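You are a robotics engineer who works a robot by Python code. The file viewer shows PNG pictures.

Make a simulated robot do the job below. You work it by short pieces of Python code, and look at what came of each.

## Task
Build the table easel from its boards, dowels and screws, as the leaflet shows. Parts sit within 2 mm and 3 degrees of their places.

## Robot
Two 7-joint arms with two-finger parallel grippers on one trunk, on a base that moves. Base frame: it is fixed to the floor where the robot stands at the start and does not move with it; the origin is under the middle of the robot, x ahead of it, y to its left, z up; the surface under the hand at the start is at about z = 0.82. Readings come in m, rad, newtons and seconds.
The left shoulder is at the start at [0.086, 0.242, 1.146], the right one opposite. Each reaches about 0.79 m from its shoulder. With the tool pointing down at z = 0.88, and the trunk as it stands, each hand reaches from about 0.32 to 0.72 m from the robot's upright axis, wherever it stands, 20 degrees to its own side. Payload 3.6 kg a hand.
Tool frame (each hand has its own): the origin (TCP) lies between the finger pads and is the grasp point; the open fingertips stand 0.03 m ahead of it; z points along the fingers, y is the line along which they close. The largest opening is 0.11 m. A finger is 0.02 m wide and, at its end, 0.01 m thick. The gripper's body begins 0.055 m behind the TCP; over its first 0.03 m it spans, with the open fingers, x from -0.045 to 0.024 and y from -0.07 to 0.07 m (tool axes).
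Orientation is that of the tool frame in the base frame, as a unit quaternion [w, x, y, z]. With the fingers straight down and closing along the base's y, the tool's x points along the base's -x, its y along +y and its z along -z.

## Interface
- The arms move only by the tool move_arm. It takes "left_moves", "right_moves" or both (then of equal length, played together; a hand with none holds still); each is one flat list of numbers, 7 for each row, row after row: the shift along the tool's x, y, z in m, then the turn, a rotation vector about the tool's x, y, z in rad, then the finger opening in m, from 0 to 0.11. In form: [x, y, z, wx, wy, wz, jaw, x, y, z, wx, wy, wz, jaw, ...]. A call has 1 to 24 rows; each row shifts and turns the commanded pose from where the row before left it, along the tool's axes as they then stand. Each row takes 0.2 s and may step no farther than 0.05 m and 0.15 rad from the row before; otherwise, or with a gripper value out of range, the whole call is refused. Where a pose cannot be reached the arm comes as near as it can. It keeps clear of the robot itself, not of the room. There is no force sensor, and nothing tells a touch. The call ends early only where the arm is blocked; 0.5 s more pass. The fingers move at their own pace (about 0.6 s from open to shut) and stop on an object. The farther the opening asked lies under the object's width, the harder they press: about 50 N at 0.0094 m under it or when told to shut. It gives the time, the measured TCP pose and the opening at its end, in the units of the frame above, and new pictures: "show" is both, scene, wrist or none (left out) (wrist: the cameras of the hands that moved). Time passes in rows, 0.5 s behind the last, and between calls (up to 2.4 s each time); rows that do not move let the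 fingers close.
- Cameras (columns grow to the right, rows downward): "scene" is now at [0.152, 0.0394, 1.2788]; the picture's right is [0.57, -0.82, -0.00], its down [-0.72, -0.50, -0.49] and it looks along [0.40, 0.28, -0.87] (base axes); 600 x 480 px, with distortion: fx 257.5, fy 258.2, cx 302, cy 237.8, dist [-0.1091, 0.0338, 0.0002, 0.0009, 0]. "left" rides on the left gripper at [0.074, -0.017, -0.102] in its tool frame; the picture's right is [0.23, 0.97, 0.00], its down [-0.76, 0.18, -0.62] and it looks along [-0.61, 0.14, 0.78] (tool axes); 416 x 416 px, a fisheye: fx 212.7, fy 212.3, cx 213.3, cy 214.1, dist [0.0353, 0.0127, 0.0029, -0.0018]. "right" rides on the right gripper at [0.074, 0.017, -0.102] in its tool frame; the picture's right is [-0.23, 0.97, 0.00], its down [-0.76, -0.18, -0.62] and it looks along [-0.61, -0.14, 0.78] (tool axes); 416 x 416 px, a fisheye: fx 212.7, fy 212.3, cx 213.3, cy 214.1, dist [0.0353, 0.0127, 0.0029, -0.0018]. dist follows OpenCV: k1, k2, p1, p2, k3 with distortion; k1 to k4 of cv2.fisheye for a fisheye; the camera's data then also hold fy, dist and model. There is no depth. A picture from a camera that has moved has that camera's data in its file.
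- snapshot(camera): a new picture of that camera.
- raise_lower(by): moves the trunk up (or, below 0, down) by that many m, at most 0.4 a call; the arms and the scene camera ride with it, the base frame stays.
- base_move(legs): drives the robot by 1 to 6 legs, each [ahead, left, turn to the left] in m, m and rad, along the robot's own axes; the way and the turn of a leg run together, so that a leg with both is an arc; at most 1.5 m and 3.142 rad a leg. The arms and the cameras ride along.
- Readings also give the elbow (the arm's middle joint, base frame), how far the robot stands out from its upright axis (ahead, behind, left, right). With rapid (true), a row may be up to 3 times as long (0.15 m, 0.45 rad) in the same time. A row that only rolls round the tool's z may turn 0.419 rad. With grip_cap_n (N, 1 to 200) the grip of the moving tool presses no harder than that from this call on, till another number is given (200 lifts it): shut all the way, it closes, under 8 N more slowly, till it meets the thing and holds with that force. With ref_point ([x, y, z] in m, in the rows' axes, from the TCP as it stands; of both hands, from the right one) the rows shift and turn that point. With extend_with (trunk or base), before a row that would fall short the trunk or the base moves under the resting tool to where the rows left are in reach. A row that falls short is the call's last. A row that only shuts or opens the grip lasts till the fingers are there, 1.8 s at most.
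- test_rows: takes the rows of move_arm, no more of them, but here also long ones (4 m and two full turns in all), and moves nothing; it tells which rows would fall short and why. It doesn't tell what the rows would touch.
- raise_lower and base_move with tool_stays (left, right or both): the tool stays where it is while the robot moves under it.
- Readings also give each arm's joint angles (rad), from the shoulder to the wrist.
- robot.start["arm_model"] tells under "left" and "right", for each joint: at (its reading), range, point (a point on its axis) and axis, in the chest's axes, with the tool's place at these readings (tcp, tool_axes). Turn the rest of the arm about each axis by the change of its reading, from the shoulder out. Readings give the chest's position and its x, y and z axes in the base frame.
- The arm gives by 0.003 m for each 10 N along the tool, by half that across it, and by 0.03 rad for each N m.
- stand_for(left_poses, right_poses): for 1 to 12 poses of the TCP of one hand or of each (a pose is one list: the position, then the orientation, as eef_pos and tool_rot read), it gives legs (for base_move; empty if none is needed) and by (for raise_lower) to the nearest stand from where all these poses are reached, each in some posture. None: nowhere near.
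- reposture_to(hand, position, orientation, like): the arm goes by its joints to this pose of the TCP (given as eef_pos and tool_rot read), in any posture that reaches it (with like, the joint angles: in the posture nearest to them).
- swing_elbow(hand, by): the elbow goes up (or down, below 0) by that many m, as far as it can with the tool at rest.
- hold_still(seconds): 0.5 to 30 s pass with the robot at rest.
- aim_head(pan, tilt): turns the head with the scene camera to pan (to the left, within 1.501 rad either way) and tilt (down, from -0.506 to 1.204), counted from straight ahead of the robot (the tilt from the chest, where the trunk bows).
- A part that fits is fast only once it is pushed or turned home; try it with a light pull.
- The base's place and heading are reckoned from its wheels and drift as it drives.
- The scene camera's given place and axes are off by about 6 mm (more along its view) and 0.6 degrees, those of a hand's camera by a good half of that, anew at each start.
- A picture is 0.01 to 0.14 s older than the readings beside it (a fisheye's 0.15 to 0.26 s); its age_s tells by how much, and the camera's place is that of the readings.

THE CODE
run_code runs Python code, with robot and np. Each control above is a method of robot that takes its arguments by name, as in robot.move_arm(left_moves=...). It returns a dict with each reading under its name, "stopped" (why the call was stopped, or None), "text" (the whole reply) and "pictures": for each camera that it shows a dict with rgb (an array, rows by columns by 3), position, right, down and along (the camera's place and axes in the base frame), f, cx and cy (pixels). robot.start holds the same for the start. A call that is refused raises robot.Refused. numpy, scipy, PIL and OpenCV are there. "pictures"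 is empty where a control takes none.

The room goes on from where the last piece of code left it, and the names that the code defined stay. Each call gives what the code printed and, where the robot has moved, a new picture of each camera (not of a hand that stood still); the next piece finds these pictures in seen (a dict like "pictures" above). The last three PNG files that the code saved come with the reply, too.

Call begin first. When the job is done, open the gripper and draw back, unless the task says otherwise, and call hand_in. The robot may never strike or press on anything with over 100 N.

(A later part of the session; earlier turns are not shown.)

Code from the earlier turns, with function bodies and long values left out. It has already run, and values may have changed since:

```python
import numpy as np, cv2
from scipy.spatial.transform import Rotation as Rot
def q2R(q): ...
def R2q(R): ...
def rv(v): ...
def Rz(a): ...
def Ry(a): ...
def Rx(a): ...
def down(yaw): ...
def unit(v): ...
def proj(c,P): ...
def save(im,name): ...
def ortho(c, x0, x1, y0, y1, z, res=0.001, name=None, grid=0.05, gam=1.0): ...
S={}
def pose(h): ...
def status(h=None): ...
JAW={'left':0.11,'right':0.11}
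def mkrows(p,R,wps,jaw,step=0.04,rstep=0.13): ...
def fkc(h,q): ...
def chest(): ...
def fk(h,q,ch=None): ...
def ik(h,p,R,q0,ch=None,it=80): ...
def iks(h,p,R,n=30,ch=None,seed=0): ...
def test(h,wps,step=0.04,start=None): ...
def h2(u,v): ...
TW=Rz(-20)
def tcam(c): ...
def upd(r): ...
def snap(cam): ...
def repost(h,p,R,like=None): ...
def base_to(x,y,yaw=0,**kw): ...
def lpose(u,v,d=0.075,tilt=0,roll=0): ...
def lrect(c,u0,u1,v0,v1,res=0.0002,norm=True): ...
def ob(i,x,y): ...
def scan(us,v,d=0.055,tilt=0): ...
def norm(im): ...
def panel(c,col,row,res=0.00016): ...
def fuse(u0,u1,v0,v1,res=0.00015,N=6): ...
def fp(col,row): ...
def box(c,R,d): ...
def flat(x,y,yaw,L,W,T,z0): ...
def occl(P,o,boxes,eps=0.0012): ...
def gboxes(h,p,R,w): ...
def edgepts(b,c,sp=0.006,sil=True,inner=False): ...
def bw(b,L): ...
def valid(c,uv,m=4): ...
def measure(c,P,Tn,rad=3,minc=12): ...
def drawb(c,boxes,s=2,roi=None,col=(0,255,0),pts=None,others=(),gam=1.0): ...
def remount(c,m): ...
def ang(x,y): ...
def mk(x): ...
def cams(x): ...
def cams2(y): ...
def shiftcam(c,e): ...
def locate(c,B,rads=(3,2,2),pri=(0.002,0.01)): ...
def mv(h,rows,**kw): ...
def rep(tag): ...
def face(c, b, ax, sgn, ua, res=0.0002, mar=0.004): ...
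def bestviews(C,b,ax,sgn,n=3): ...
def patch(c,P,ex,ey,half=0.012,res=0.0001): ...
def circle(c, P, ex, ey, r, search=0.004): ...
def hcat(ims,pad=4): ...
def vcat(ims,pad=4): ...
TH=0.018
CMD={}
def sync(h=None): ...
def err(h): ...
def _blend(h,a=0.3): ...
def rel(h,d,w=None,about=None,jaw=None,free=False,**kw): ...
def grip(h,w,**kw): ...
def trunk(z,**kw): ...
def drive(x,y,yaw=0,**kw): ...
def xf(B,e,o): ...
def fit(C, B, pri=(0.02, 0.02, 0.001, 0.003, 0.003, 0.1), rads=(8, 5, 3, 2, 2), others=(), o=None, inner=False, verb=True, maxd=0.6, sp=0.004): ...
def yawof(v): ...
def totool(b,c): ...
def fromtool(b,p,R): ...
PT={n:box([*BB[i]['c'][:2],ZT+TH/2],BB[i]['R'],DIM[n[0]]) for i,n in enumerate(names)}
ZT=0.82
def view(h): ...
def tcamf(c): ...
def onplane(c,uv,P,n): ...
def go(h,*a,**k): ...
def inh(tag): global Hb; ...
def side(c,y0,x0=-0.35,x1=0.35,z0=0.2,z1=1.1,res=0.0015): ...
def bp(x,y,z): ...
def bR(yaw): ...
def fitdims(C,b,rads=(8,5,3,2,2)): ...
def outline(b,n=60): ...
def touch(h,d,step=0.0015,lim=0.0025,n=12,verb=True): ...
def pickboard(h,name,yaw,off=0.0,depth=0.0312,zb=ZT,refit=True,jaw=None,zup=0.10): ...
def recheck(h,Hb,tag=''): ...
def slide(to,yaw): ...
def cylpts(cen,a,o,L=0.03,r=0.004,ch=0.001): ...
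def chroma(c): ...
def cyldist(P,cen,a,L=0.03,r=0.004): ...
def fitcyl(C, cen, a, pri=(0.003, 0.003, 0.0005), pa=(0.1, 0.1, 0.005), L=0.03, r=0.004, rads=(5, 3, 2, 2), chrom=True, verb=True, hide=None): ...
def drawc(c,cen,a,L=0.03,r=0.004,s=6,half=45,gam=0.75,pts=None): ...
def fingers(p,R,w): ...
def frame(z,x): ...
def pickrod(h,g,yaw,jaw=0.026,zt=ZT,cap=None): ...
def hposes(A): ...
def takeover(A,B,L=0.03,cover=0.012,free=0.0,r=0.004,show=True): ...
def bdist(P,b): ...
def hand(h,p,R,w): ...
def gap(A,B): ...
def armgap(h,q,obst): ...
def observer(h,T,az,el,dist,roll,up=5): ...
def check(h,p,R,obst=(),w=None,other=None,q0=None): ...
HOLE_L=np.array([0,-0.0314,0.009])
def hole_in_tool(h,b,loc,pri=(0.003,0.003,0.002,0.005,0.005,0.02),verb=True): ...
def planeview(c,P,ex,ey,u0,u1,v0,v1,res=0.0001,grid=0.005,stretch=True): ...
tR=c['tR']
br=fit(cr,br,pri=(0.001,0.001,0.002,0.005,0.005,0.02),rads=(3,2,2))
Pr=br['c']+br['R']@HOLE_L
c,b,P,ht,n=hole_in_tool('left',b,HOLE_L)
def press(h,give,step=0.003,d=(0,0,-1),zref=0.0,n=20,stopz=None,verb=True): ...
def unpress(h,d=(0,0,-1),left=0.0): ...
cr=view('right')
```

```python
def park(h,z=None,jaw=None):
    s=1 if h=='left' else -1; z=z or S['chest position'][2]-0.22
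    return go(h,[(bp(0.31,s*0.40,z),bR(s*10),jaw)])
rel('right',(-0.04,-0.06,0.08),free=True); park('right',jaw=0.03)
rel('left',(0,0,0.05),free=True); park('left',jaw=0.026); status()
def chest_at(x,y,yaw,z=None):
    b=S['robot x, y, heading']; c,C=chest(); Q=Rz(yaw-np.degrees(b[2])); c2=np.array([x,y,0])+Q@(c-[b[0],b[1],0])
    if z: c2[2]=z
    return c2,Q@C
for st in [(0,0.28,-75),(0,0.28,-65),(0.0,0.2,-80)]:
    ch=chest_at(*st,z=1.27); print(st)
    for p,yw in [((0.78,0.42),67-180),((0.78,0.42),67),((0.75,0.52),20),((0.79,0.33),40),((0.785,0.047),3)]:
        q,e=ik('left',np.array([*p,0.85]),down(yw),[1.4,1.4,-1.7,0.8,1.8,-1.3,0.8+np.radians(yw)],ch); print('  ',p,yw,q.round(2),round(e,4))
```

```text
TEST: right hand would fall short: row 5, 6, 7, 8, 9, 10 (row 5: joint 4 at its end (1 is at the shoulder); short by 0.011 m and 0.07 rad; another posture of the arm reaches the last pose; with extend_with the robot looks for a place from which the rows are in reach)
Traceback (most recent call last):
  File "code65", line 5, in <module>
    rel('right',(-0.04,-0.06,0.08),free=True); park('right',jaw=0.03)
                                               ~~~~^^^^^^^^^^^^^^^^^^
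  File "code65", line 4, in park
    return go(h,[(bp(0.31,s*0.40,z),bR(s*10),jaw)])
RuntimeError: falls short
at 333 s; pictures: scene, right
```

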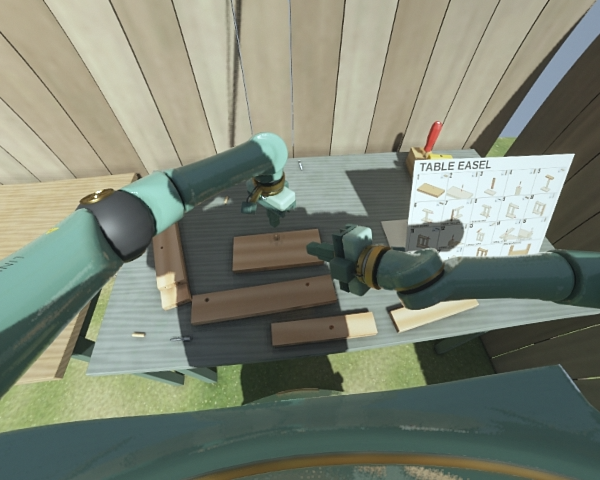

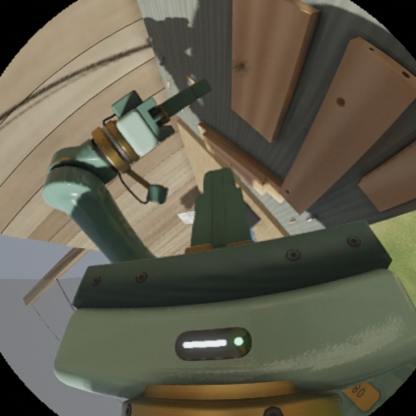

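```python
go('right',[((0.30,-0.06,1.02),down(10))]); park('right',jaw=0.03)
rel('left',(0,0,0.05),free=True); park('left',jaw=0.026); status()
def chest_at(x,y,yaw,z=None):
    b=S['robot x, y, heading']; c,C=chest(); Q=Rz(yaw-np.degrees(b[2])); c2=np.array([x,y,0])+Q@(c-[b[0],b[1],0])
    if z: c2[2]=z
    return c2,Q@C
for st in [(0,0.28,-75),(0,0.28,-65),(0.0,0.2,-80)]:
    ch=chest_at(*st,z=1.27); print(st)
    for p,yw in [((0.78,0.42),67-180),((0.78,0.42),67),((0.75,0.52),20),((0.79,0.33),40),((0.785,0.047),3)]:
        q,e=ik('left',np.array([*p,0.85]),down(yw),[1.4,1.4,-1.7,0.8,1.8,-1.3,0.8+np.radians(yw)],ch); print('  ',p,yw,q.round(2),round(e,4))
```

```text
left p [0.2233 0.5234 1.0834] x [-0.987 -0.16  -0.003] z [ 0.003  0.006 -1.   ] w 0.0259 q [ 1.4   1.59 -1.44  2.26  2.06 -1.8   1.4 ] elb [-0.0164  0.6852  1.2983]
right p [ 0.2151 -0.2751  1.0799] x [-0.984  0.18   0.   ] z [-0.001 -0.002 -1.   ] w 0.03 q [ 0.9   1.6  -0.96  2.26  2.05 -1.76  1.39] elb [-0.0283 -0.4269  1.3001]
t 343.5 base [-0.0909  0.1277 -0.0091] chest [-0.0651  0.1264  1.3001] stopped None
(0, 0.28, -75)
   (0.78, 0.42) -113 [ 1.35  1.67 -2.54  0.91  2.83 -0.83 -1.71] 0.0288
   (0.78, 0.42) 67 [ 1.35  1.67 -2.54  0.91  2.83 -0.83  1.44] 0.0288
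   (0.75, 0.52) 20 [ 2.43  2.08 -2.51  0.45  1.99 -1.37  0.58] 0.0001
   (0.79, 0.33) 40 [ 0.49  1.39 -1.52  0.56  2.83 -1.09  1.11] 0.0001
   (0.785, 0.047) 3 [ 1.06  0.83 -2.06  0.07  2.83 -1.35  0.85] 0.0528
(0, 0.28, -65)
   (0.78, 0.42) -113 [ 0.81  1.33 -1.84  0.52  2.83 -1.11 -1.65] 0.0001
   (0.78, 0.42) 67 [ 0.81  1.33 -1.84  0.52  2.83 -1.11  1.49] 0.0001
   (0.75, 0.52) 20 [ 1.36  1.61 -2.54  0.89  2.83 -0.84  0.5 ] 0.0217
   (0.79, 0.33) 40 [ 0.94  1.18 -1.73  0.43  2.59 -1.21  1.24] 0.0002
   (0.785, 0.047) 3 [ 1.28  0.8  -2.15  0.46  2.68 -1.18  1.01] 0.0757
(0.0, 0.2, -80)
   (0.78, 0.42) -113 [ 2.59  2.01 -2.54  0.06  2.12 -1.44 -1.91] 0.0359
   (0.78, 0.42) 67 [ 2.59  2.01 -2.54  0.06  2.12 -1.44  1.23] 0.036
   (0.75, 0.52) 20 [ 2.32  2.12 -2.54  0.06  2.46 -1.46  0.26] 0.0627
   (0.79, 0.33) 40 [ 1.34  1.77 -2.54  0.94  2.83 -0.81  0.95] 0.0424
   (0.785, 0.047) 3 [ 0.9   1.06 -1.71  0.16  2.71 -1.32  0.76] 0.003
at 344 s; pictures: scene, right, left
```

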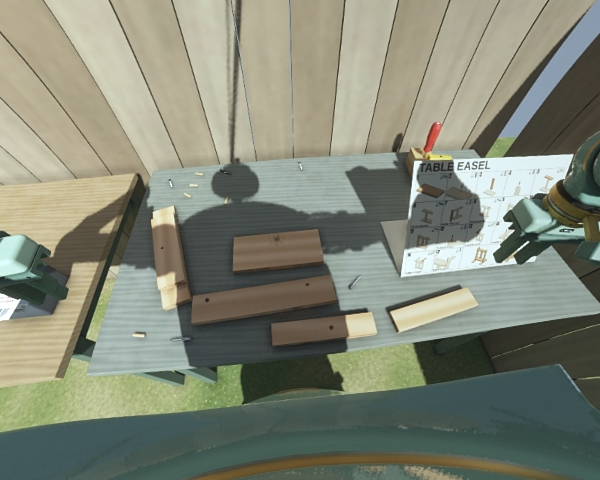

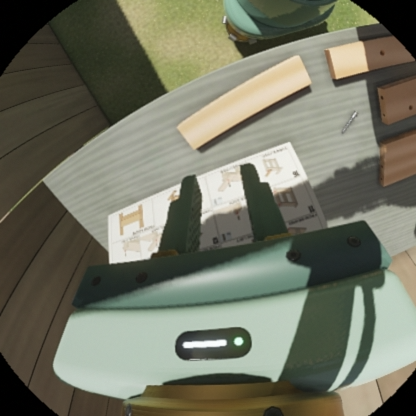

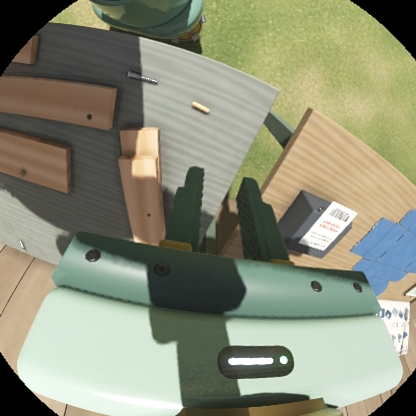

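```python
go('left',[(bp(0.28,0.44,1.05),bR(30))])
drive(0.0,0.29,-60); trunk(1.275); status()
go('left',[((0.66,0.40,0.96),down(0)@Ry(-22))],hold=2); status('left')
c=view('left'); ortho(c,0.58,0.86,0.25,0.58,0.824,0.0003,'o.png',0.02,gam=0.8)
```

```text
left p [0.5221 0.2712 1.0289] x [-0.867  0.498 -0.001] z [ 0.004  0.005 -1.   ] w 0.0259 q [ 0.49  1.85 -0.79  2.26  1.91 -1.33  1.43] elb [0.4952 0.5282 1.3424]
right p [-0.1896 -0.177   1.0569] x [-0.344  0.939 -0.003] z [-0.001 -0.004 -1.   ] w 0.03 q [ 0.46  1.66 -0.53  2.28  2.05 -1.69  1.36] elb [-0.4411 -0.0475  1.2934]
t 349.9 base [ 0.0005  0.2887 -1.0451] chest [0.0149 0.2647 1.2755] stopped None
left p [0.6601 0.3993 0.9575] x [-0.928 -0.001 -0.373] z [ 0.373  0.    -0.928] w 0.0259 q [ 0.56  1.95 -1.33  1.97  1.19 -0.7   1.77] elb [0.4761 0.5512 1.3538]
t 351.8 base [ 0.0005  0.2887 -1.0451] chest [0.016  0.2634 1.2742] stopped None
at 352 s; pictures: scene, right, left, o.png
```

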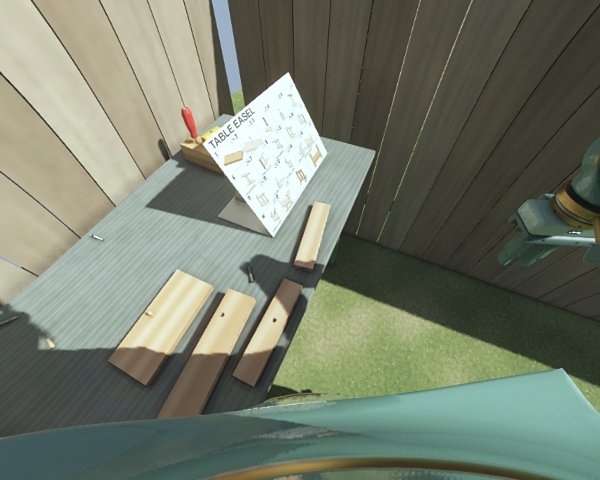

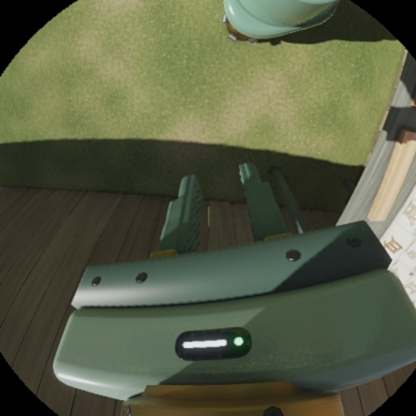

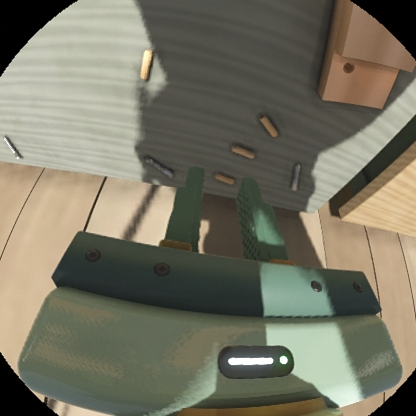

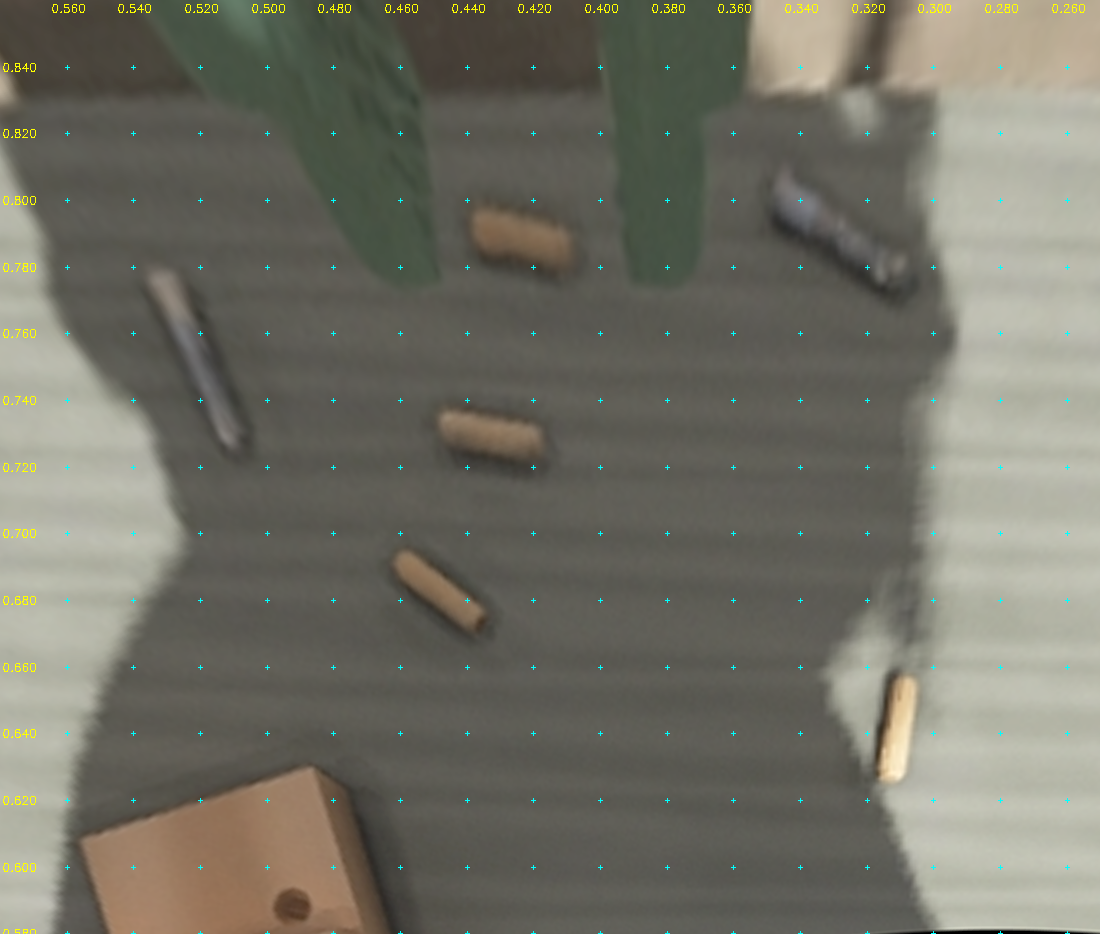

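```python
c1_=c
go('left',[((0.68,0.30,0.96),down(0)@Ry(-35))],hold=2); c2_=view('left')
go('left',[((0.68,0.46,0.96),down(0)@Ry(-35))],hold=2); c3_=view('left')
def sweep(ca,cb,x):
    ys=np.arange(0.1,0.7,0.001); zs=np.arange(0.83,0.95,0.004); Z,Y=np.meshgrid(zs,ys,indexing='ij'); P=np.stack([np.full(Y.size,x),Y.ravel(),Z.ravel()],1); o=[];m=True
    for c in(ca,cb):
        uv=proj(c,P); m=m&valid(c,uv)&~occl(P,c['position'],c['G'],-0.006); g=np.log(c['rgb'].astype(np.float32).mean(2)+10); g=g-cv2.GaussianBlur(g,(0,0),4)
        o.append(cv2.remap(g,uv[:,0].reshape(Z.shape).astype(np.float32),uv[:,1].reshape(Z.shape).astype(np.float32),1).ravel())
    return np.corrcoef(o[0][m],o[1][m])[0,1],m.sum()
for x in np.arange(0.83,0.93,0.007): print(round(x,3),np.round(sweep(c2_,c3_,x),2),end='; ')
save(hcat([ortho(c3_,0.70,0.82,0.48,0.57,0.824,0.0002,None,0.02,gam=0.7),ortho(c2_,0.74,0.84,0.28,0.37,0.824,0.0002,None,0.02,gam=0.7)]),'a.png')
```

```text
0.83 [   0.09 4404.  ]; 0.837 [   0.03 4144.  ]; 0.844 [  -0.01 3905.  ]; 0.851 [  -0.05 3609.  ]; 0.858 [  -0.05 3325.  ]; 0.865 [  -0.06 3019.  ]; 0.872 [   0.02 2658.  ]; 0.879 [  -0.02 2404.  ]; 0.886 [   0.01 2157.  ]; 0.893 [  -0.08 2002.  ]; 0.9 [  -0.15 1767.  ]; 0.907 [  -0.13 1545.  ]; 0.914 [  -0.05 1433.  ]; 0.921 [  -0.01 1250.  ]; 0.928 [   0. 1175.];
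at 355 s; pictures: scene, left, a.png
```

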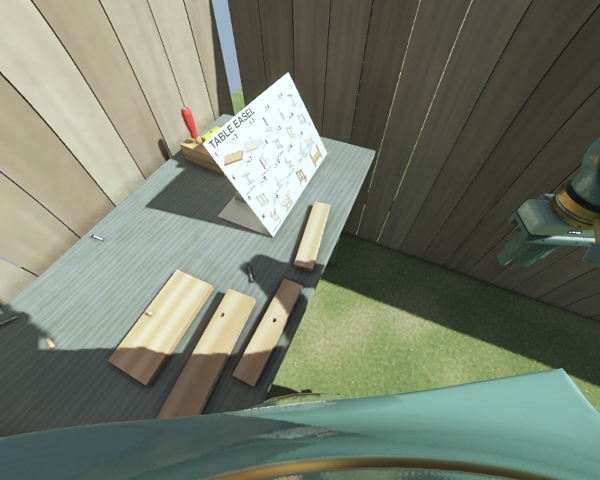

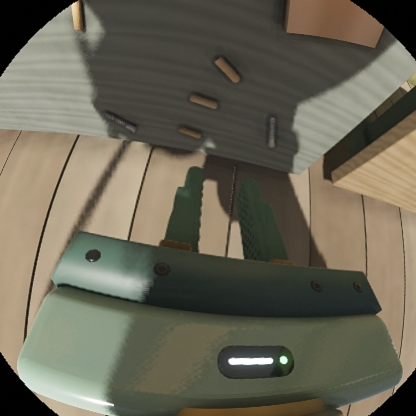

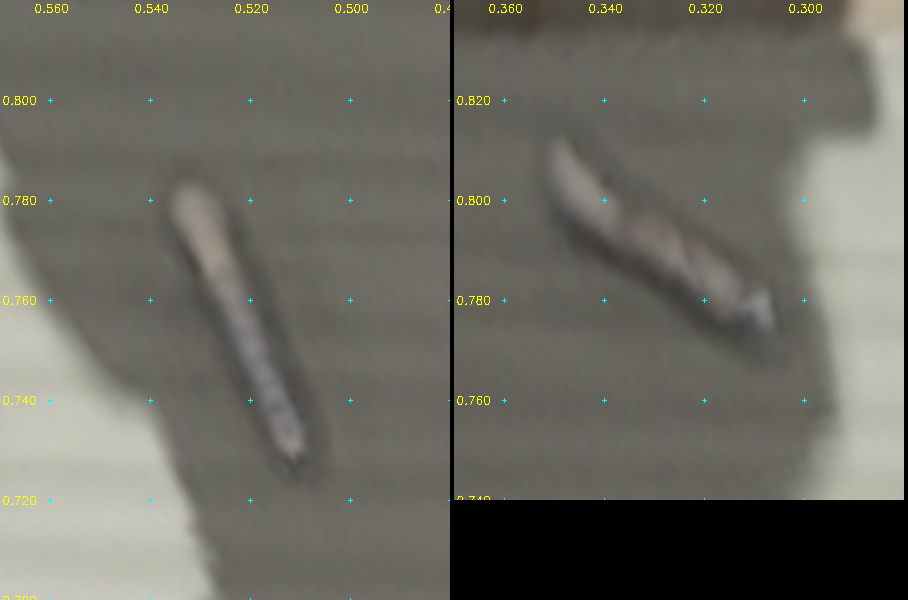

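```python
def wallview(c,x):
    return planeview(c,(x,0,0),(0,-1,0),(0,0,1),-0.8,0.0,0.70,0.92,0.0008,0.05,False)
save(vcat([wallview(cc,0.9) for cc in(c1_,c2_,c3_)]),'a.png'); print([cc['position'] for cc in(c1_,c2_,c3_)])
```

```text
[array([0.5542, 0.375 , 1.0229]), array([0.5633, 0.2757, 0.9993]), array([0.5657, 0.437 , 0.9988])]
at 355 s; pictures: a.png
```

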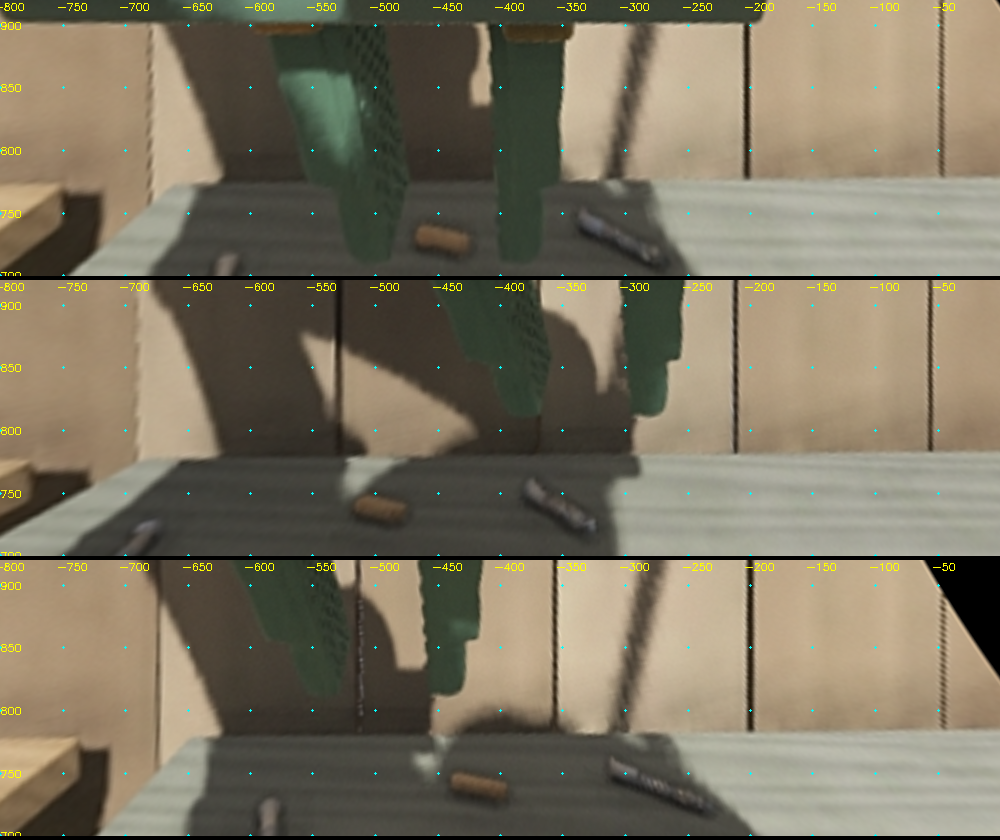

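```python
helpers12 = r'''
WALL=[box((0.972,0,1),np.eye(3),(0.2,4,2))]
def findrod(c,g,yaw,L=0.03,search=0.012,dyaw=15,z=None):
    res=0.0004; z=z or ZT+0.004; half=search+L/2+0.012; n=int(half/res); s=np.arange(-n,n+1)*res
    X,Y=np.meshgrid(g[0]-s,g[1]-s,indexing='ij'); P=np.stack([X.ravel(),Y.ravel(),np.full(X.size,z)],1)
    uv=proj(c,P); ok=(valid(c,uv,1)&~occl(P,c['position'],c['G'],0.001)).reshape(X.shape); uv=uv.reshape(*X.shape,2).astype(np.float32)
    im=cv2.remap(c['rgb'],uv[...,0],uv[...,1],cv2.INTER_CUBIC); f=im.astype(np.float32)
    if L<0.04: m=np.clip((f[...,0]-f[...,2]+0.7*(f[...,0]-f[...,1]))/(f.mean(2)+25),-0.1,0.35)
    else:
        bg=cv2.medianBlur(im,61).astype(np.float32); d=(f-bg)/(bg.mean(2,keepdims=True)+10)
        m=np.clip(np.abs(d.mean(2)),0,0.3)+3*np.clip(np.abs(d[...,2]-d[...,1]),0,0.08)+2*np.clip(np.abs(d[...,0]-d[...,1]),0,0.08)
    m=np.where(ok,m-np.median(m[ok]),0).astype(np.float32); best=(-1e9,)
    k=int((L/2+0.008)/res); t=np.arange(-k,k+1)*res; A,B=np.meshgrid(-t,-t,indexing='ij'); q=int(search/res)
    for w in np.arange(yaw-dyaw,yaw+dyaw+0.1,1.5):
        u=A*np.cos(np.radians(w))+B*np.sin(np.radians(w)); v=-A*np.sin(np.radians(w))+B*np.cos(np.radians(w))
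        dd=np.maximum(np.abs(u)-L/2,np.abs(v)-0.0042); K=(np.clip(-dd/0.001,-0.6,1)*(dd<0.004)).astype(np.float32)
        sc=cv2.filter2D(m,-1,K)[n-q:n+q+1,n-q:n+q+1]/K[K>0].sum(); i,j=np.unravel_index(sc.argmax(),sc.shape)
        if sc[i,j]>best[0]: best=(float(sc[i,j]),w,i-q,j-q)
    s_,w,i,j=best; cen=np.array([g[0]-i*res,g[1]-j*res,z]); a=Rz(w)[:,0]
    im=cv2.resize((255*(im/255.)**0.7).astype(np.uint8),None,fx=1.5,fy=1.5)
    for t in(-L/2,L/2):
        p=cen+a*t; cv2.circle(im,(int(((g[1]-p[1])/res+n+.5)*1.5),int(((g[0]-p[0])/res+n+.5)*1.5)),2,(255,0,0) if t>0 else (0,255,0),-1)
    return cen,float(w),s_,im
def pickrod(h,g,R,jaw=0.026,zt=ZT):
    # g: where the fingers' lowest edge is to stand
    low=np.array([0.01*np.sign(-R[2,0]) if abs(R[2,0])>0.05 else 0,0,0.03]); p=np.array([g[0],g[1],zt])-R@low
    go(h,[(p+[0,0,0.03],R,jaw),(p+[0,0,0.004],None,None,0.013)],hold=2)
    d=p-pose(h)[0]
    if np.abs(d[:2]).max()>0.0012: rel(h,(d[0]*0.7,d[1]*0.7,0),hold=0)
    touch(h,(0,0,-1),step=0.0015,lim=0.0012,verb=False,n=7)
    e=err(h)[0][2]; rel(h,(0,0,e+0.0002),hold=0); p1=pose(h)[0]
    w=grip(h,0.0); print(' picked; off by',((p1-p)*1e3).round(1),'width',w)
    rel(h,(0,0,0.04),step=0.015,hold=1); return w
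def putrod(h,g,R,zt=ZT,jaw=0.022):
    low=np.array([0.01*np.sign(-R[2,0]) if abs(R[2,0])>0.05 else 0,0,0.03]); p=np.array([g[0],g[1],zt])-R@low
    go(h,[(p+[0,0,0.06],R)],step=0.03); go(h,[(p+[0,0,0.004],None)],step=0.015,hold=1)
    touch(h,(0,0,-1),step=0.0012,lim=0.0008,verb=False,n=7); e=err(h)[0][2]; rel(h,(0,0,max(0,e-0.0003)),hold=0)
    print(' put; off by',((pose(h)[0]-p)*1e3).round(1)); grip(h,jaw); rel(h,(0,0,0.06),step=0.02,hold=2,free=True)
'''
open('helpers12.py','w').write(helpers12); exec(helpers12)
FAR={'D4':((0.641,0.311),-8,0.03),'D3':((0.682,0.448),51,0.03),'D2':((0.73,0.433),80,0.03),'D1':((0.788,0.423),76,0.03),'S1':((0.755,0.522),23,0.05),'S2':((0.791,0.328),56,0.05)}
ims=[]
for n,(g,w,L) in FAR.items():
    cen,w2,s_,im=findrod(c1_,g,w,L); print(n,cen,w2,round(s_,2)); ims.append(im); FAR[n]=(cen[:2],w2,L)
    for yw,lean in [(w2,0),(w2,-20),(w2-180,0),(w2-180,20)]:
        R=down(yw)@Ry(lean); t=robot.test_rows(left_moves=[float(x) for x in sum(mkrows(*CMD['left'],[((cen[0]-0.02,cen[1],0.91),R),(np.array([cen[0],cen[1],ZT])-R[:,2]*0.03,R)],0.026,0.2,0.5)[0],[])])['text']; print('    ',yw,lean,t[:110])
save(vcat([hcat(ims[:4]),hcat(ims[4:])]),'a.png')
```

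```text
D4 [0.6422 0.3114 0.824 ] -11.0 0.21
     -11.0 0 every row is in reach
     -11.0 -20 every row is in reach
     -191.0 0 left hand would fall short: row 4, 5, 6, 7 (row 4: joint 1, 2, 7 at its end (1 is at the shoulder); short by 0
     -191.0 20 left hand would fall short: row 4, 5, 6, 7 (row 4: joint 2, 7 at its end (1 is at the shoulder); short by 0.01
D3 [0.682  0.4472 0.824 ] 52.5 0.19
     52.5 0 every row is in reach
     52.5 -20 every row is in reach
     -127.5 0 every row is in reach
     -127.5 20 every row is in reach
D2 [0.732 0.433 0.824] 80.0 0.14
     80.0 0 every row is in reach
     80.0 -20 every row is in reach
     -100.0 0 every row is in reach
     -100.0 20 every row is in reach
D1 [0.7844 0.4226 0.824 ] 80.5 0.13
     80.5 0 every row is in reach
     80.5 -20 every row is in reach
     -99.5 0 every row is in reach
     -99.5 20 every row is in reach
S1 [0.7582 0.5224 0.824 ] 26.0 0.27
     26.0 0 every row is in reach
     26.0 -20 every row is in reach
     -154.0 0 every row is in reach
     -154.0 20 every row is in reach
S2 [0.7826 0.3288 0.824 ] 59.0 0.22
     59.0 0 every row is in reach
     59.0 -20 every row is in reach
     -121.0 0 every row is in reach
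     -121.0 20 every row is in reach
at 355 s; pictures: scene, a.png
```

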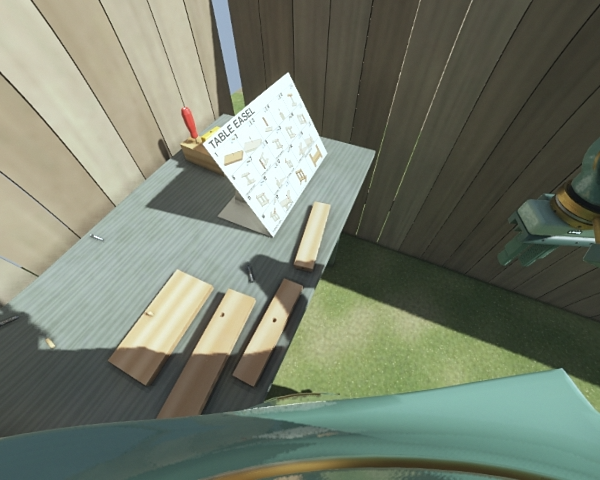

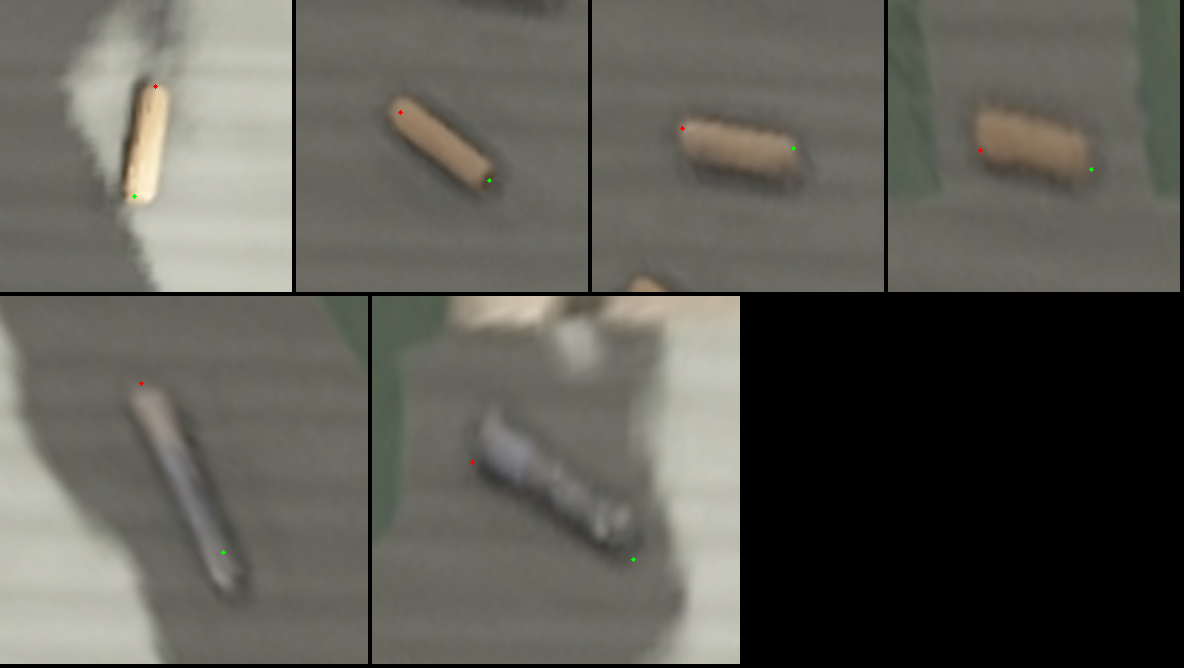

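```python
src=open('helpers12.py').read().replace("K=(np.clip(-dd/0.001,-0.6,1)*(dd<0.004)).astype(np.float32)","K=cv2.GaussianBlur((dd<0).astype(np.float32),(0,0),4)")
open('helpers12.py','w').write(src); exec(src)
helpers13 = r'''
T0=np.zeros(3)
def tcam(c):
    c=dict(c)
    if c.get('T'): return c
    for k in ('position','right','down','along'): c[k]=TW@np.array(c[k])
    c['position']=c['position']+T0; c['T']=True; return c
RAW={}
def upd(r):
    for k,v in r.items():
        if k!='pictures': S[k]=v; RAW[k]=v
    for h in ('left','right'):
        if h+'_eef_pos' in r:
            S[h+'_eef_pos']=TW@np.array(r[h+'_eef_pos'])+T0; S[h+'_tool_rot']=R2q(TW@q2R(r[h+'_tool_rot'])); S[h+'_elbow']=TW@np.array(r[h+'_elbow'])+T0
    if 'chest position' in r:
        S['chest position']=TW@np.array(r['chest position'])+T0; S['chest axes']=np.array(r['chest axes'])@TW.T
        b=r['robot x, y, heading']; S['robot x, y, heading']=np.r_[(TW@[b[0],b[1],0]+T0)[:2],b[2]+np.arctan2(TW[1,0],TW[0,0])]
    r['pictures']={k:tcam(c) for k,c in r.get('pictures',{}).items()}
    return r
def repost(h,p,R,like=None):
    a=dict(hand=h,position=[float(x) for x in TW.T@(np.array(p)-T0)],orientation=[float(x) for x in R2q(TW.T@R)])
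    if like is not None: a['like']=[float(x) for x in like]
    r=upd(robot.reposture_to(**a)); sync(h)
    if r['stopped']: print('STOPPED',r['stopped'])
    return r
def reloc(c,B,others=(),rads=(14,9,5,3,2)):
    global TW,T0
    B2=fit(c,B,pri=(0.01,0.01,0.001,0.002,0.002,0.02),rads=rads,others=others)
    Q=Rz(-np.degrees(Rot.from_matrix(B2[0]['R']@B[0]['R'].T).as_rotvec()[2])); m=np.mean([b['c'] for b in B],0); m2=np.mean([b['c'] for b in B2],0)
    t=m-Q@m2; t[2]=0; TW=Q@TW; T0=Q@T0+t
    for h in CMD: CMD[h]=(Q@CMD[h][0]+t,Q@CMD[h][1])
    upd(dict(RAW))
def base_to(x,y,yaw=0,turnfirst=False,**kw):
    b=S['robot x, y, heading']; da=np.radians(yaw)-b[2]; d=Rz(-(yaw if turnfirst else np.degrees(b[2])))@np.array([x-b[0],y-b[1],0]); legs=[]
    if np.hypot(d[0],d[1])>0.003: legs.append([float(d[0]),float(d[1]),0.])
    if abs(da)>0.01: legs.insert(0 if turnfirst else 1,[0.,0.,float(da)])
    if not legs: return None
    r=upd(robot.base_move(legs=legs,**kw))
    if r['stopped']: print('STOPPED',r['stopped']); sync(); raise RuntimeError('base stopped')
    return r
def fetch(h,g,w,L,yaw=None,lean=0,off=0.0,search=0.008):
    flip=0 if yaw is None else yaw-w; R=down(w+flip)@Ry(lean)
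    go(h,[(np.array([g[0],g[1],ZT+0.065])-R[:,2]*0.03,R,0.026)],hold=2)
    c=view(h); cen,w,s_,im=findrod(c,g,w,L,search,10); print(' rod',cen,w,round(s_,2)); save(im,'rod.png')
    if s_<0.05: raise RuntimeError('not found')
    wd=pickrod(h,cen+Rz(w)[:,0]*off,down(w+flip)@Ry(lean))
    if not 0.0035<S[h+'_width']<0.0095: raise RuntimeError('no rod in hand')
'''
open('helpers13.py','w').write(helpers13); exec(helpers13)
FAR['D1']=((0.788,0.423),77,0.03); FAR['S1']=((0.755,0.522),23,0.05); FAR['S2']=((0.791,0.328),56,0.05)
fetch('left',*FAR['D4'])
go('left',[(bp(0.32,0.40,0.97),bR(20))],step=0.03)
drive(-0.12,0.22,0); 
go('left',[((0.30,0.42,1.0),down(0))],hold=2); c=view('left'); status('left')
ortho(c,0.12,0.55,0.1,0.62,0.83,0.0006,'o.png')
```

```text
rod [0.6418 0.3138 0.824 ] -12.0 0.23
 picked; off by [-0.3 -0.3  1. ] width 0.006
left p [0.2984 0.4206 0.999 ] x [-1.     0.003 -0.004] z [ 0.004 -0.001 -1.   ] w 0.006 q [ 0.95  0.72 -0.97  1.98  1.99 -2.33  1.9 ] elb [0.1317 0.6503 1.1214]
t 371.7 base [-0.1206  0.2189 -0.0011] chest [-0.0894  0.2194  1.275 ] stopped None
at 372 s; pictures: scene, right, left, rod.png, o.png
```

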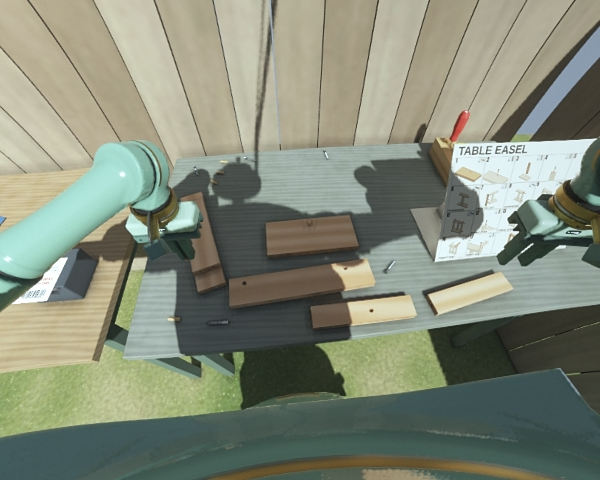

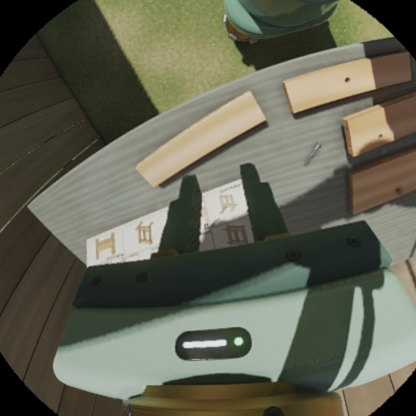

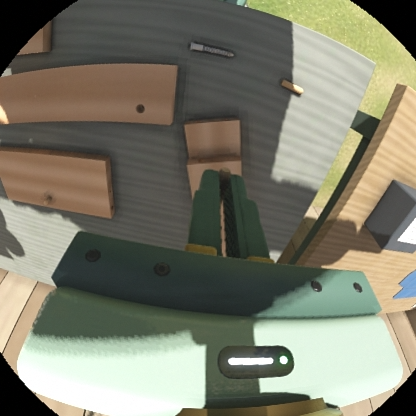

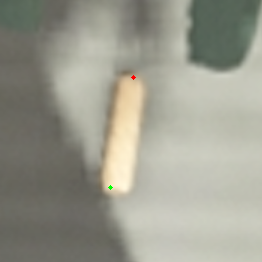

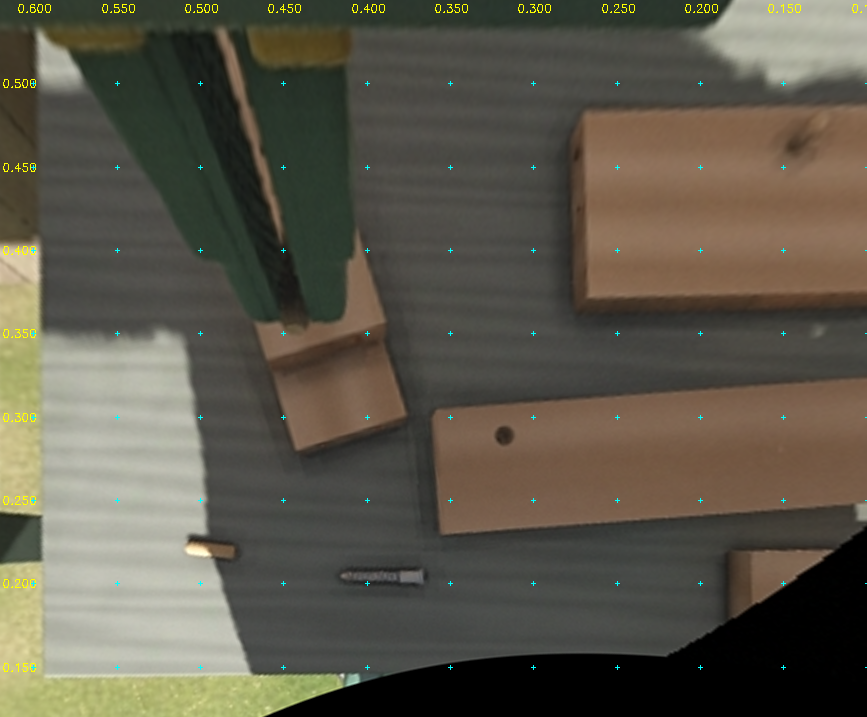

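```python
for n in('U1','U2','L','T','F2'):
    PT[n]['c'][2]=ZT+TH/2+(TH if n in('U1','T') else 0); w=yawof(PT[n]['R'][:,0]); PT[n]['R']=Rz(w)
REF=[PT[n] for n in('U1','U2','L','T')]
B2=fit(c,REF,pri=(0.01,0.01,0.001,0.002,0.002,0.02),rads=(14,9,5,3,2),others=[PT['F1']])
for n,b in zip(('U1','U2','L','T'),B2):
    o=[x for x in B2 if x is not b]; b=fit(c,b,pri=(0.004,0.004,0.001,0.002,0.002,0.02),rads=(5,3,2),others=o); 
    PT[n]=box([*b['c'][:2],PT[n]['c'][2]],Rz(yawof(b['R'][:,0])),b['d']); print(n,PT[n]['c'],yawof(b['R'][:,0]))
DS=[(0.25,y) for y in(0.392,0.425,0.458,0.491,0.524,0.557)]; SS=[(0.186,y) for y in(0.44,0.471,0.502,0.533,0.564)]
putrod('left',DS[0],down(0)); status('left')
def home():
    go('left',[((0.30,0.42,1.0),down(0))],hold=2); c=view('left'); reloc(c,[PT[n] for n in('U1','U2','L','T')],[PT['F1']]); return view('left')
def out(x=0.0,y=0.29,yaw=-60):
    go('left',[(bp(0.32,0.42,1.0),bR(25))]); drive(x,y,yaw,turnfirst=False)
def back():
    go('left',[(bp(0.33,0.40,0.97),bR(20))],step=0.03); drive(-0.12,0.22,0)
out(); fetch('left',*FAR['D3']); back(); home(); putrod('left',DS[1],down(0))
c=home(); ortho(c,0.14,0.32,0.34,0.6,0.824,0.0004,'o.png',0.02)
```

```text
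fit n 283/307 med 0.36 in 0.75 e [-1.3  0.3 -0.3  0.4 -0.7  8. ] sd [0.1 0.2 0.5 1.8 1.8 1.4]
  fit n 138/138 med 0.06 in 1.00 e [-0.2 -0.9 -0.4 -0.1 -0.1 -4.3] sd [0.2 0.2 0.6 2.  2.  1.5]
U1 [0.2758 0.1887 0.847 ] -85.79423898318912
  fit n 48/48 med 0.10 in 0.90 e [ 7.9  1.3  0.2 -0.   0.1 -9.8] sd [0.6 1.4 0.9 2.  2.  9.5]
U2 [0.4561 0.4622 0.829 ] 17.60659764528612
  fit n 77/90 med 0.11 in 0.91 e [ 1.  -6.6  0.2  0.   0.  -0.5] sd [0.6 0.6 0.9 2.  2.  4.1]
L [0.4258 0.1417 0.829 ] 91.49082969469418
  fit n 25/27 med 0.23 in 0.84 e [-1.3 -1.4 -0.   0.   0.   3.8] sd [ 0.7  1.5  1.   2.   2.  13.1]
T [0.446  0.4595 0.847 ] 18.33094271050145
 put; off by [0.1 0.6 0.2]
left p [0.2513 0.3939 0.9109] x [-1.     0.003 -0.004] z [ 0.004 -0.001 -1.   ] w 0.0221 q [ 0.65  0.65 -0.96  2.02  1.63 -2.21  1.83] elb [0.0876 0.6309 1.0616]
t 378.3 base [-0.1206  0.2189 -0.0011] chest [-0.089   0.2204  1.2762] stopped None
 rod [0.6848 0.45   0.824 ] 53.0 0.23
 picked; off by [ 0.9 -0.8  6.9] width 0.0061
  fit n 287/303 med 0.10 in 0.95 e [ 2.2 -0.1 -0.2 -0.2 -0.9 -1. ] sd [0.1 0.2 0.4 1.7 1.8 0.9]
 put; off by [-0.5  0.7  3.4]
  fit n 282/295 med 0.10 in 0.96 e [-0.3 -0.7  0.6 -0.2 -1.  -1.2] sd [0.1 0.2 0.4 1.7 1.8 1. ]
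at 409 s; pictures: scene, left, rod.png, o.png
```

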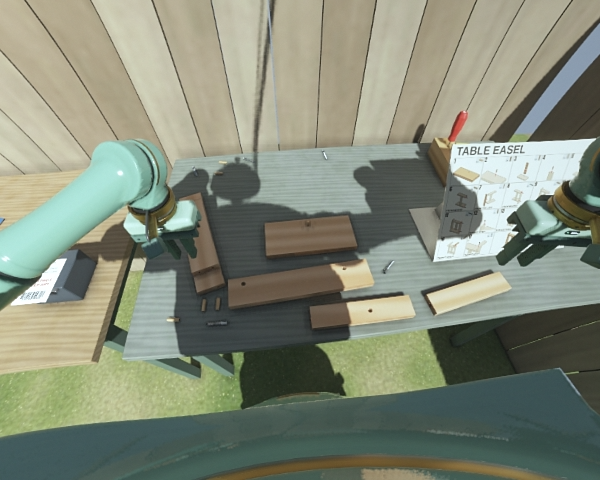

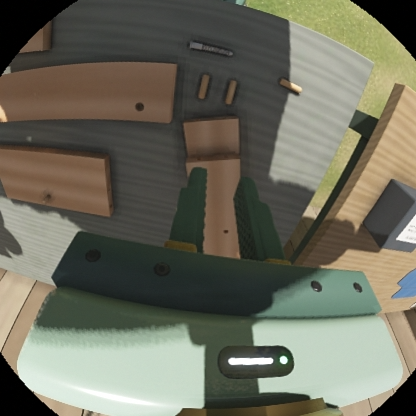

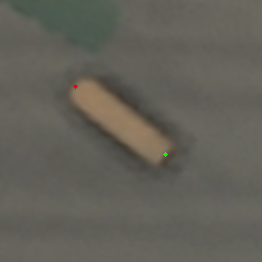

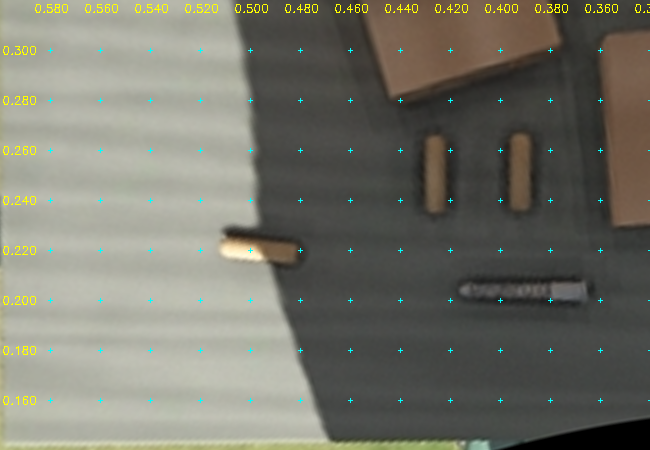

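```python
helpers14 = r'''
def land(h,z,tol=0.0009):
    # go down till the TCP reads z (a known surface), leaving next to no give
    for i in range(6):
        e=pose(h)[0][2]-z
        if e<tol: break
        if err(h)[0][2]>0.005: print('  held up %.1f mm above'%(e*1e3)); break
        rel(h,(0,0,-min(e+0.0004,0.004)),hold=1)
    e=err(h)[0][2]
    if e>0.0012: rel(h,(0,0,e-0.0007),hold=1)
def pickrod(h,g,R,jaw=0.026,zt=ZT):
    low=np.array([0.01*np.sign(-R[2,0]) if abs(R[2,0])>0.05 else 0,0,0.03]); p=np.array([g[0],g[1],zt])-R@low
    go(h,[(p+[0,0,0.03],R,jaw),(p+[0,0,0.004],None,None,0.013)],hold=2)
    d=p-pose(h)[0]; d[:2]*=0.7*(np.abs(d[:2]).max()>0.0012); d[2]=p[2]-CMD[h][0][2]; rel(h,d,hold=1)
    land(h,p[2]); p1=pose(h)[0]
    w=grip(h,0.0); print(' picked; off by',((p1-p)*1e3).round(1),'width',w)
    rel(h,(0,0,0.04),step=0.015,hold=1); return w
def putrod(h,g,R,zt=ZT,jaw=0.022):
    low=np.array([0.01*np.sign(-R[2,0]) if abs(R[2,0])>0.05 else 0,0,0.03]); p=np.array([g[0],g[1],zt])-R@low
    go(h,[(p+[0,0,0.06],R)],step=0.03); go(h,[(p+[0,0,0.004],None)],step=0.015,hold=1); rel(h,(0,0,p[2]+0.0005-CMD[h][0][2]),hold=1)
    land(h,p[2]+0.0003)
    print(' put; off by',((pose(h)[0]-p)*1e3).round(1)); grip(h,jaw); rel(h,(0,0,0.06),step=0.02,hold=2,free=True)
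'''
open('helpers14.py','w').write(helpers14); exec(helpers14)
out(); fetch('left',*FAR['D2']); back(); home(); putrod('left',DS[2],down(0))
out(); fetch('left',*FAR['D1'],lean=0); status('left'); back(); home(); putrod('left',DS[3],down(0))
c=home(); ortho(c,0.14,0.32,0.34,0.6,0.824,0.0004,'o.png',0.02)
```

```text
rod [0.732 0.433 0.824] 80.5 0.23
 picked; off by [0.2 0.1 0.6] width 0.0063
  fit n 288/302 med 0.08 in 0.97 e [ 1.4 -0.8  0.9  0.1 -0.1 -1.9] sd [0.1 0.2 0.4 1.7 1.8 0.9]
 put; off by [ 0.2 -0.2  0.8]
 rod [0.7912 0.4206 0.824 ] 74.5 0.22
  held up 2.4 mm above
 picked; off by [-0.7  0.1  7.2] width 0.0
Traceback (most recent call last):
  File "code73", line 27, in <module>
    out(); fetch('left',*FAR['D1'],lean=0); status('left'); back(); home(); putrod('left',DS[3],down(0))
           ~~~~~^^^^^^^^^^^^^^^^^^^^^^^^^^
RuntimeError: no rod in hand
at 456 s; pictures: scene, right, left, rod.png
```

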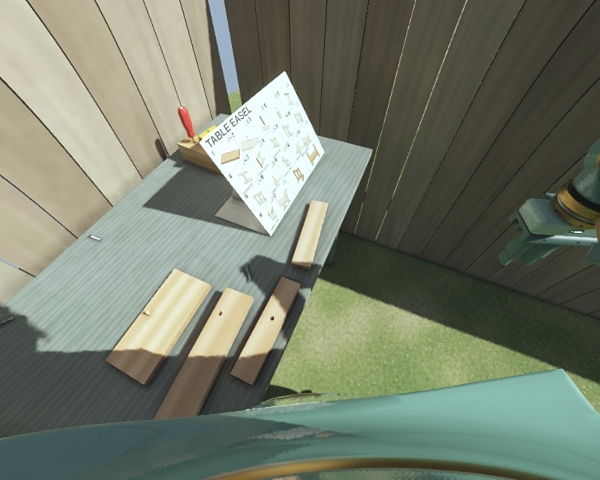

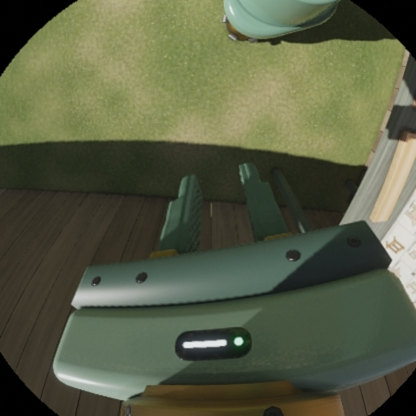

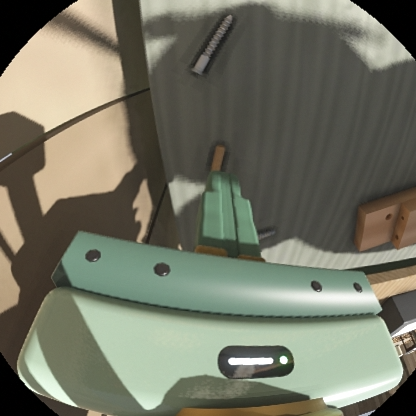

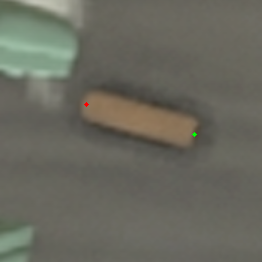

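```python
status('left'); print(err('left'))
for i in range(3):
    rel('left',(0,0,0),hold=1); print(S['time'],pose('left')[0],(err('left')[0]*1e3).round(1),S['chest position'])
grip('left',0.026)
for i in range(3):
    rel('left',(0,0,-0.008),hold=1); print(S['time'],pose('left')[0],(err('left')[0]*1e3).round(1),S['chest position'])
rel('left',(0,0,0),hold=3); print(S['time'],pose('left')[0],(err('left')[0]*1e3).round(1),S['chest position'])
```

```text
left p [0.7884 0.4203 0.8965] x [-0.269 -0.963  0.003] z [ 0.002 -0.004 -1.   ] w 0.0 q [ 0.38  1.24 -0.38  0.64  1.88 -1.52  1.99] elb [0.5147 0.4625 1.1744]
t 455.7 base [-0.0042  0.2924 -1.054 ] chest [0.013  0.2651 1.2724] stopped None
(array([-0.0024, -0.0001,  0.0048]), array([-0.002 , -0.001 , -0.0012]))
456.1 [0.7884 0.4204 0.8964] [-2.5  0.   4.7] [0.0129 0.265  1.2724]
456.6 [0.7884 0.4203 0.8963] [-2.4 -0.1  4.6] [0.013  0.265  1.2724]
457.1 [0.7884 0.4203 0.8963] [-2.4 -0.1  4.6] [0.013  0.265  1.2724]
458.3 [0.7898 0.4204 0.8893] [-1.1  0.   5.6] [0.0138 0.265  1.2723]
458.8 [0.789  0.4213 0.8812] [-1.8  1.   5.5] [0.0137 0.2651 1.2723]
459.5 [0.7893 0.4211 0.8733] [-1.6  0.8  5.6] [0.0134 0.2654 1.2724]
460.4 [0.7894 0.4211 0.8733] [-1.5  0.7  5.6] [0.0134 0.2653 1.2723]
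at 460 s; pictures: scene, left
```

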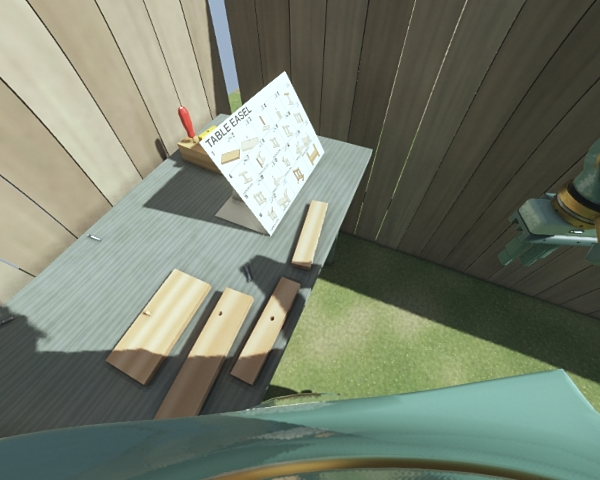

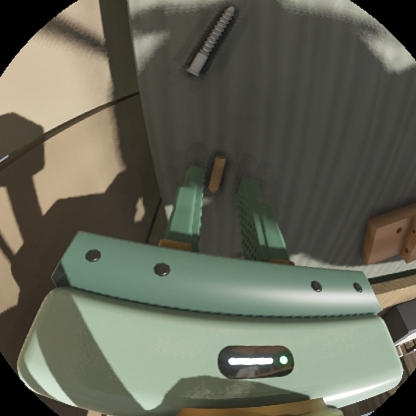

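```python
helpers15 = r'''
def _blend(h,a=0.4):
    d,w=err(h)
    if np.linalg.norm(d)>0.0022 or np.linalg.norm(w)>0.012:
        upd(robot.move_arm(**{h+'_moves':[0,0,0,0,0,0,float(JAW[h])]*2})); d,w=err(h)
        if np.linalg.norm(d)>0.0022: a=0.85
        if np.linalg.norm(d)>0.006 or np.linalg.norm(w)>0.025: print('  [%s off its aim by'%h,(d*1e3).round(1),(w*1e3).round(0),']')
    CMD[h]=(CMD[h][0]+a*d,rv(a*w)@CMD[h][1])
def settle(h,p,R=None,tol=0.0015):
    # free air: bring the reading to the pose
    for i in range(3):
        pm,Rm=pose(h)
        if np.linalg.norm(pm-p)<tol and (R is None or np.linalg.norm(Rot.from_matrix(R@Rm.T).as_rotvec())<0.006): break
        go(h,[(p,R)],hold=2,test=False)
'''
open('helpers15.py','w').write(helpers15); exec(helpers15)
sync('left')
fetch('left',(0.791,0.421),75,0.03); back(); home(); putrod('left',DS[3],down(0))
out(); fetch('left',*FAR['S1'],off=-0.002); back(); home(); putrod('left',(SS[0][0]-0.002,SS[0][1]),down(0))
c=home(); ortho(c,0.14,0.32,0.34,0.6,0.824,0.0004,'o.png',0.02)
```

```text
rod [0.7922 0.423  0.824 ] 75.5 0.22
TEST: left hand would fall short: row 3 (row 3: the arm is stretched; short by 0.007 m and 0.0 rad; the last pose is in reach with the trunk moved by -0.15 m; with extend_with the robot looks for a place from which the rows are in reach)
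Traceback (most recent call last):
  File "code75", line 19, in <module>
    fetch('left',(0.791,0.421),75,0.03); back(); home(); putrod('left',DS[3],down(0))
    ~~~~~^^^^^^^^^^^^^^^^^^^^^^^^^^^^^^
RuntimeError: falls short
at 461 s; pictures: scene, left, rod.png
```

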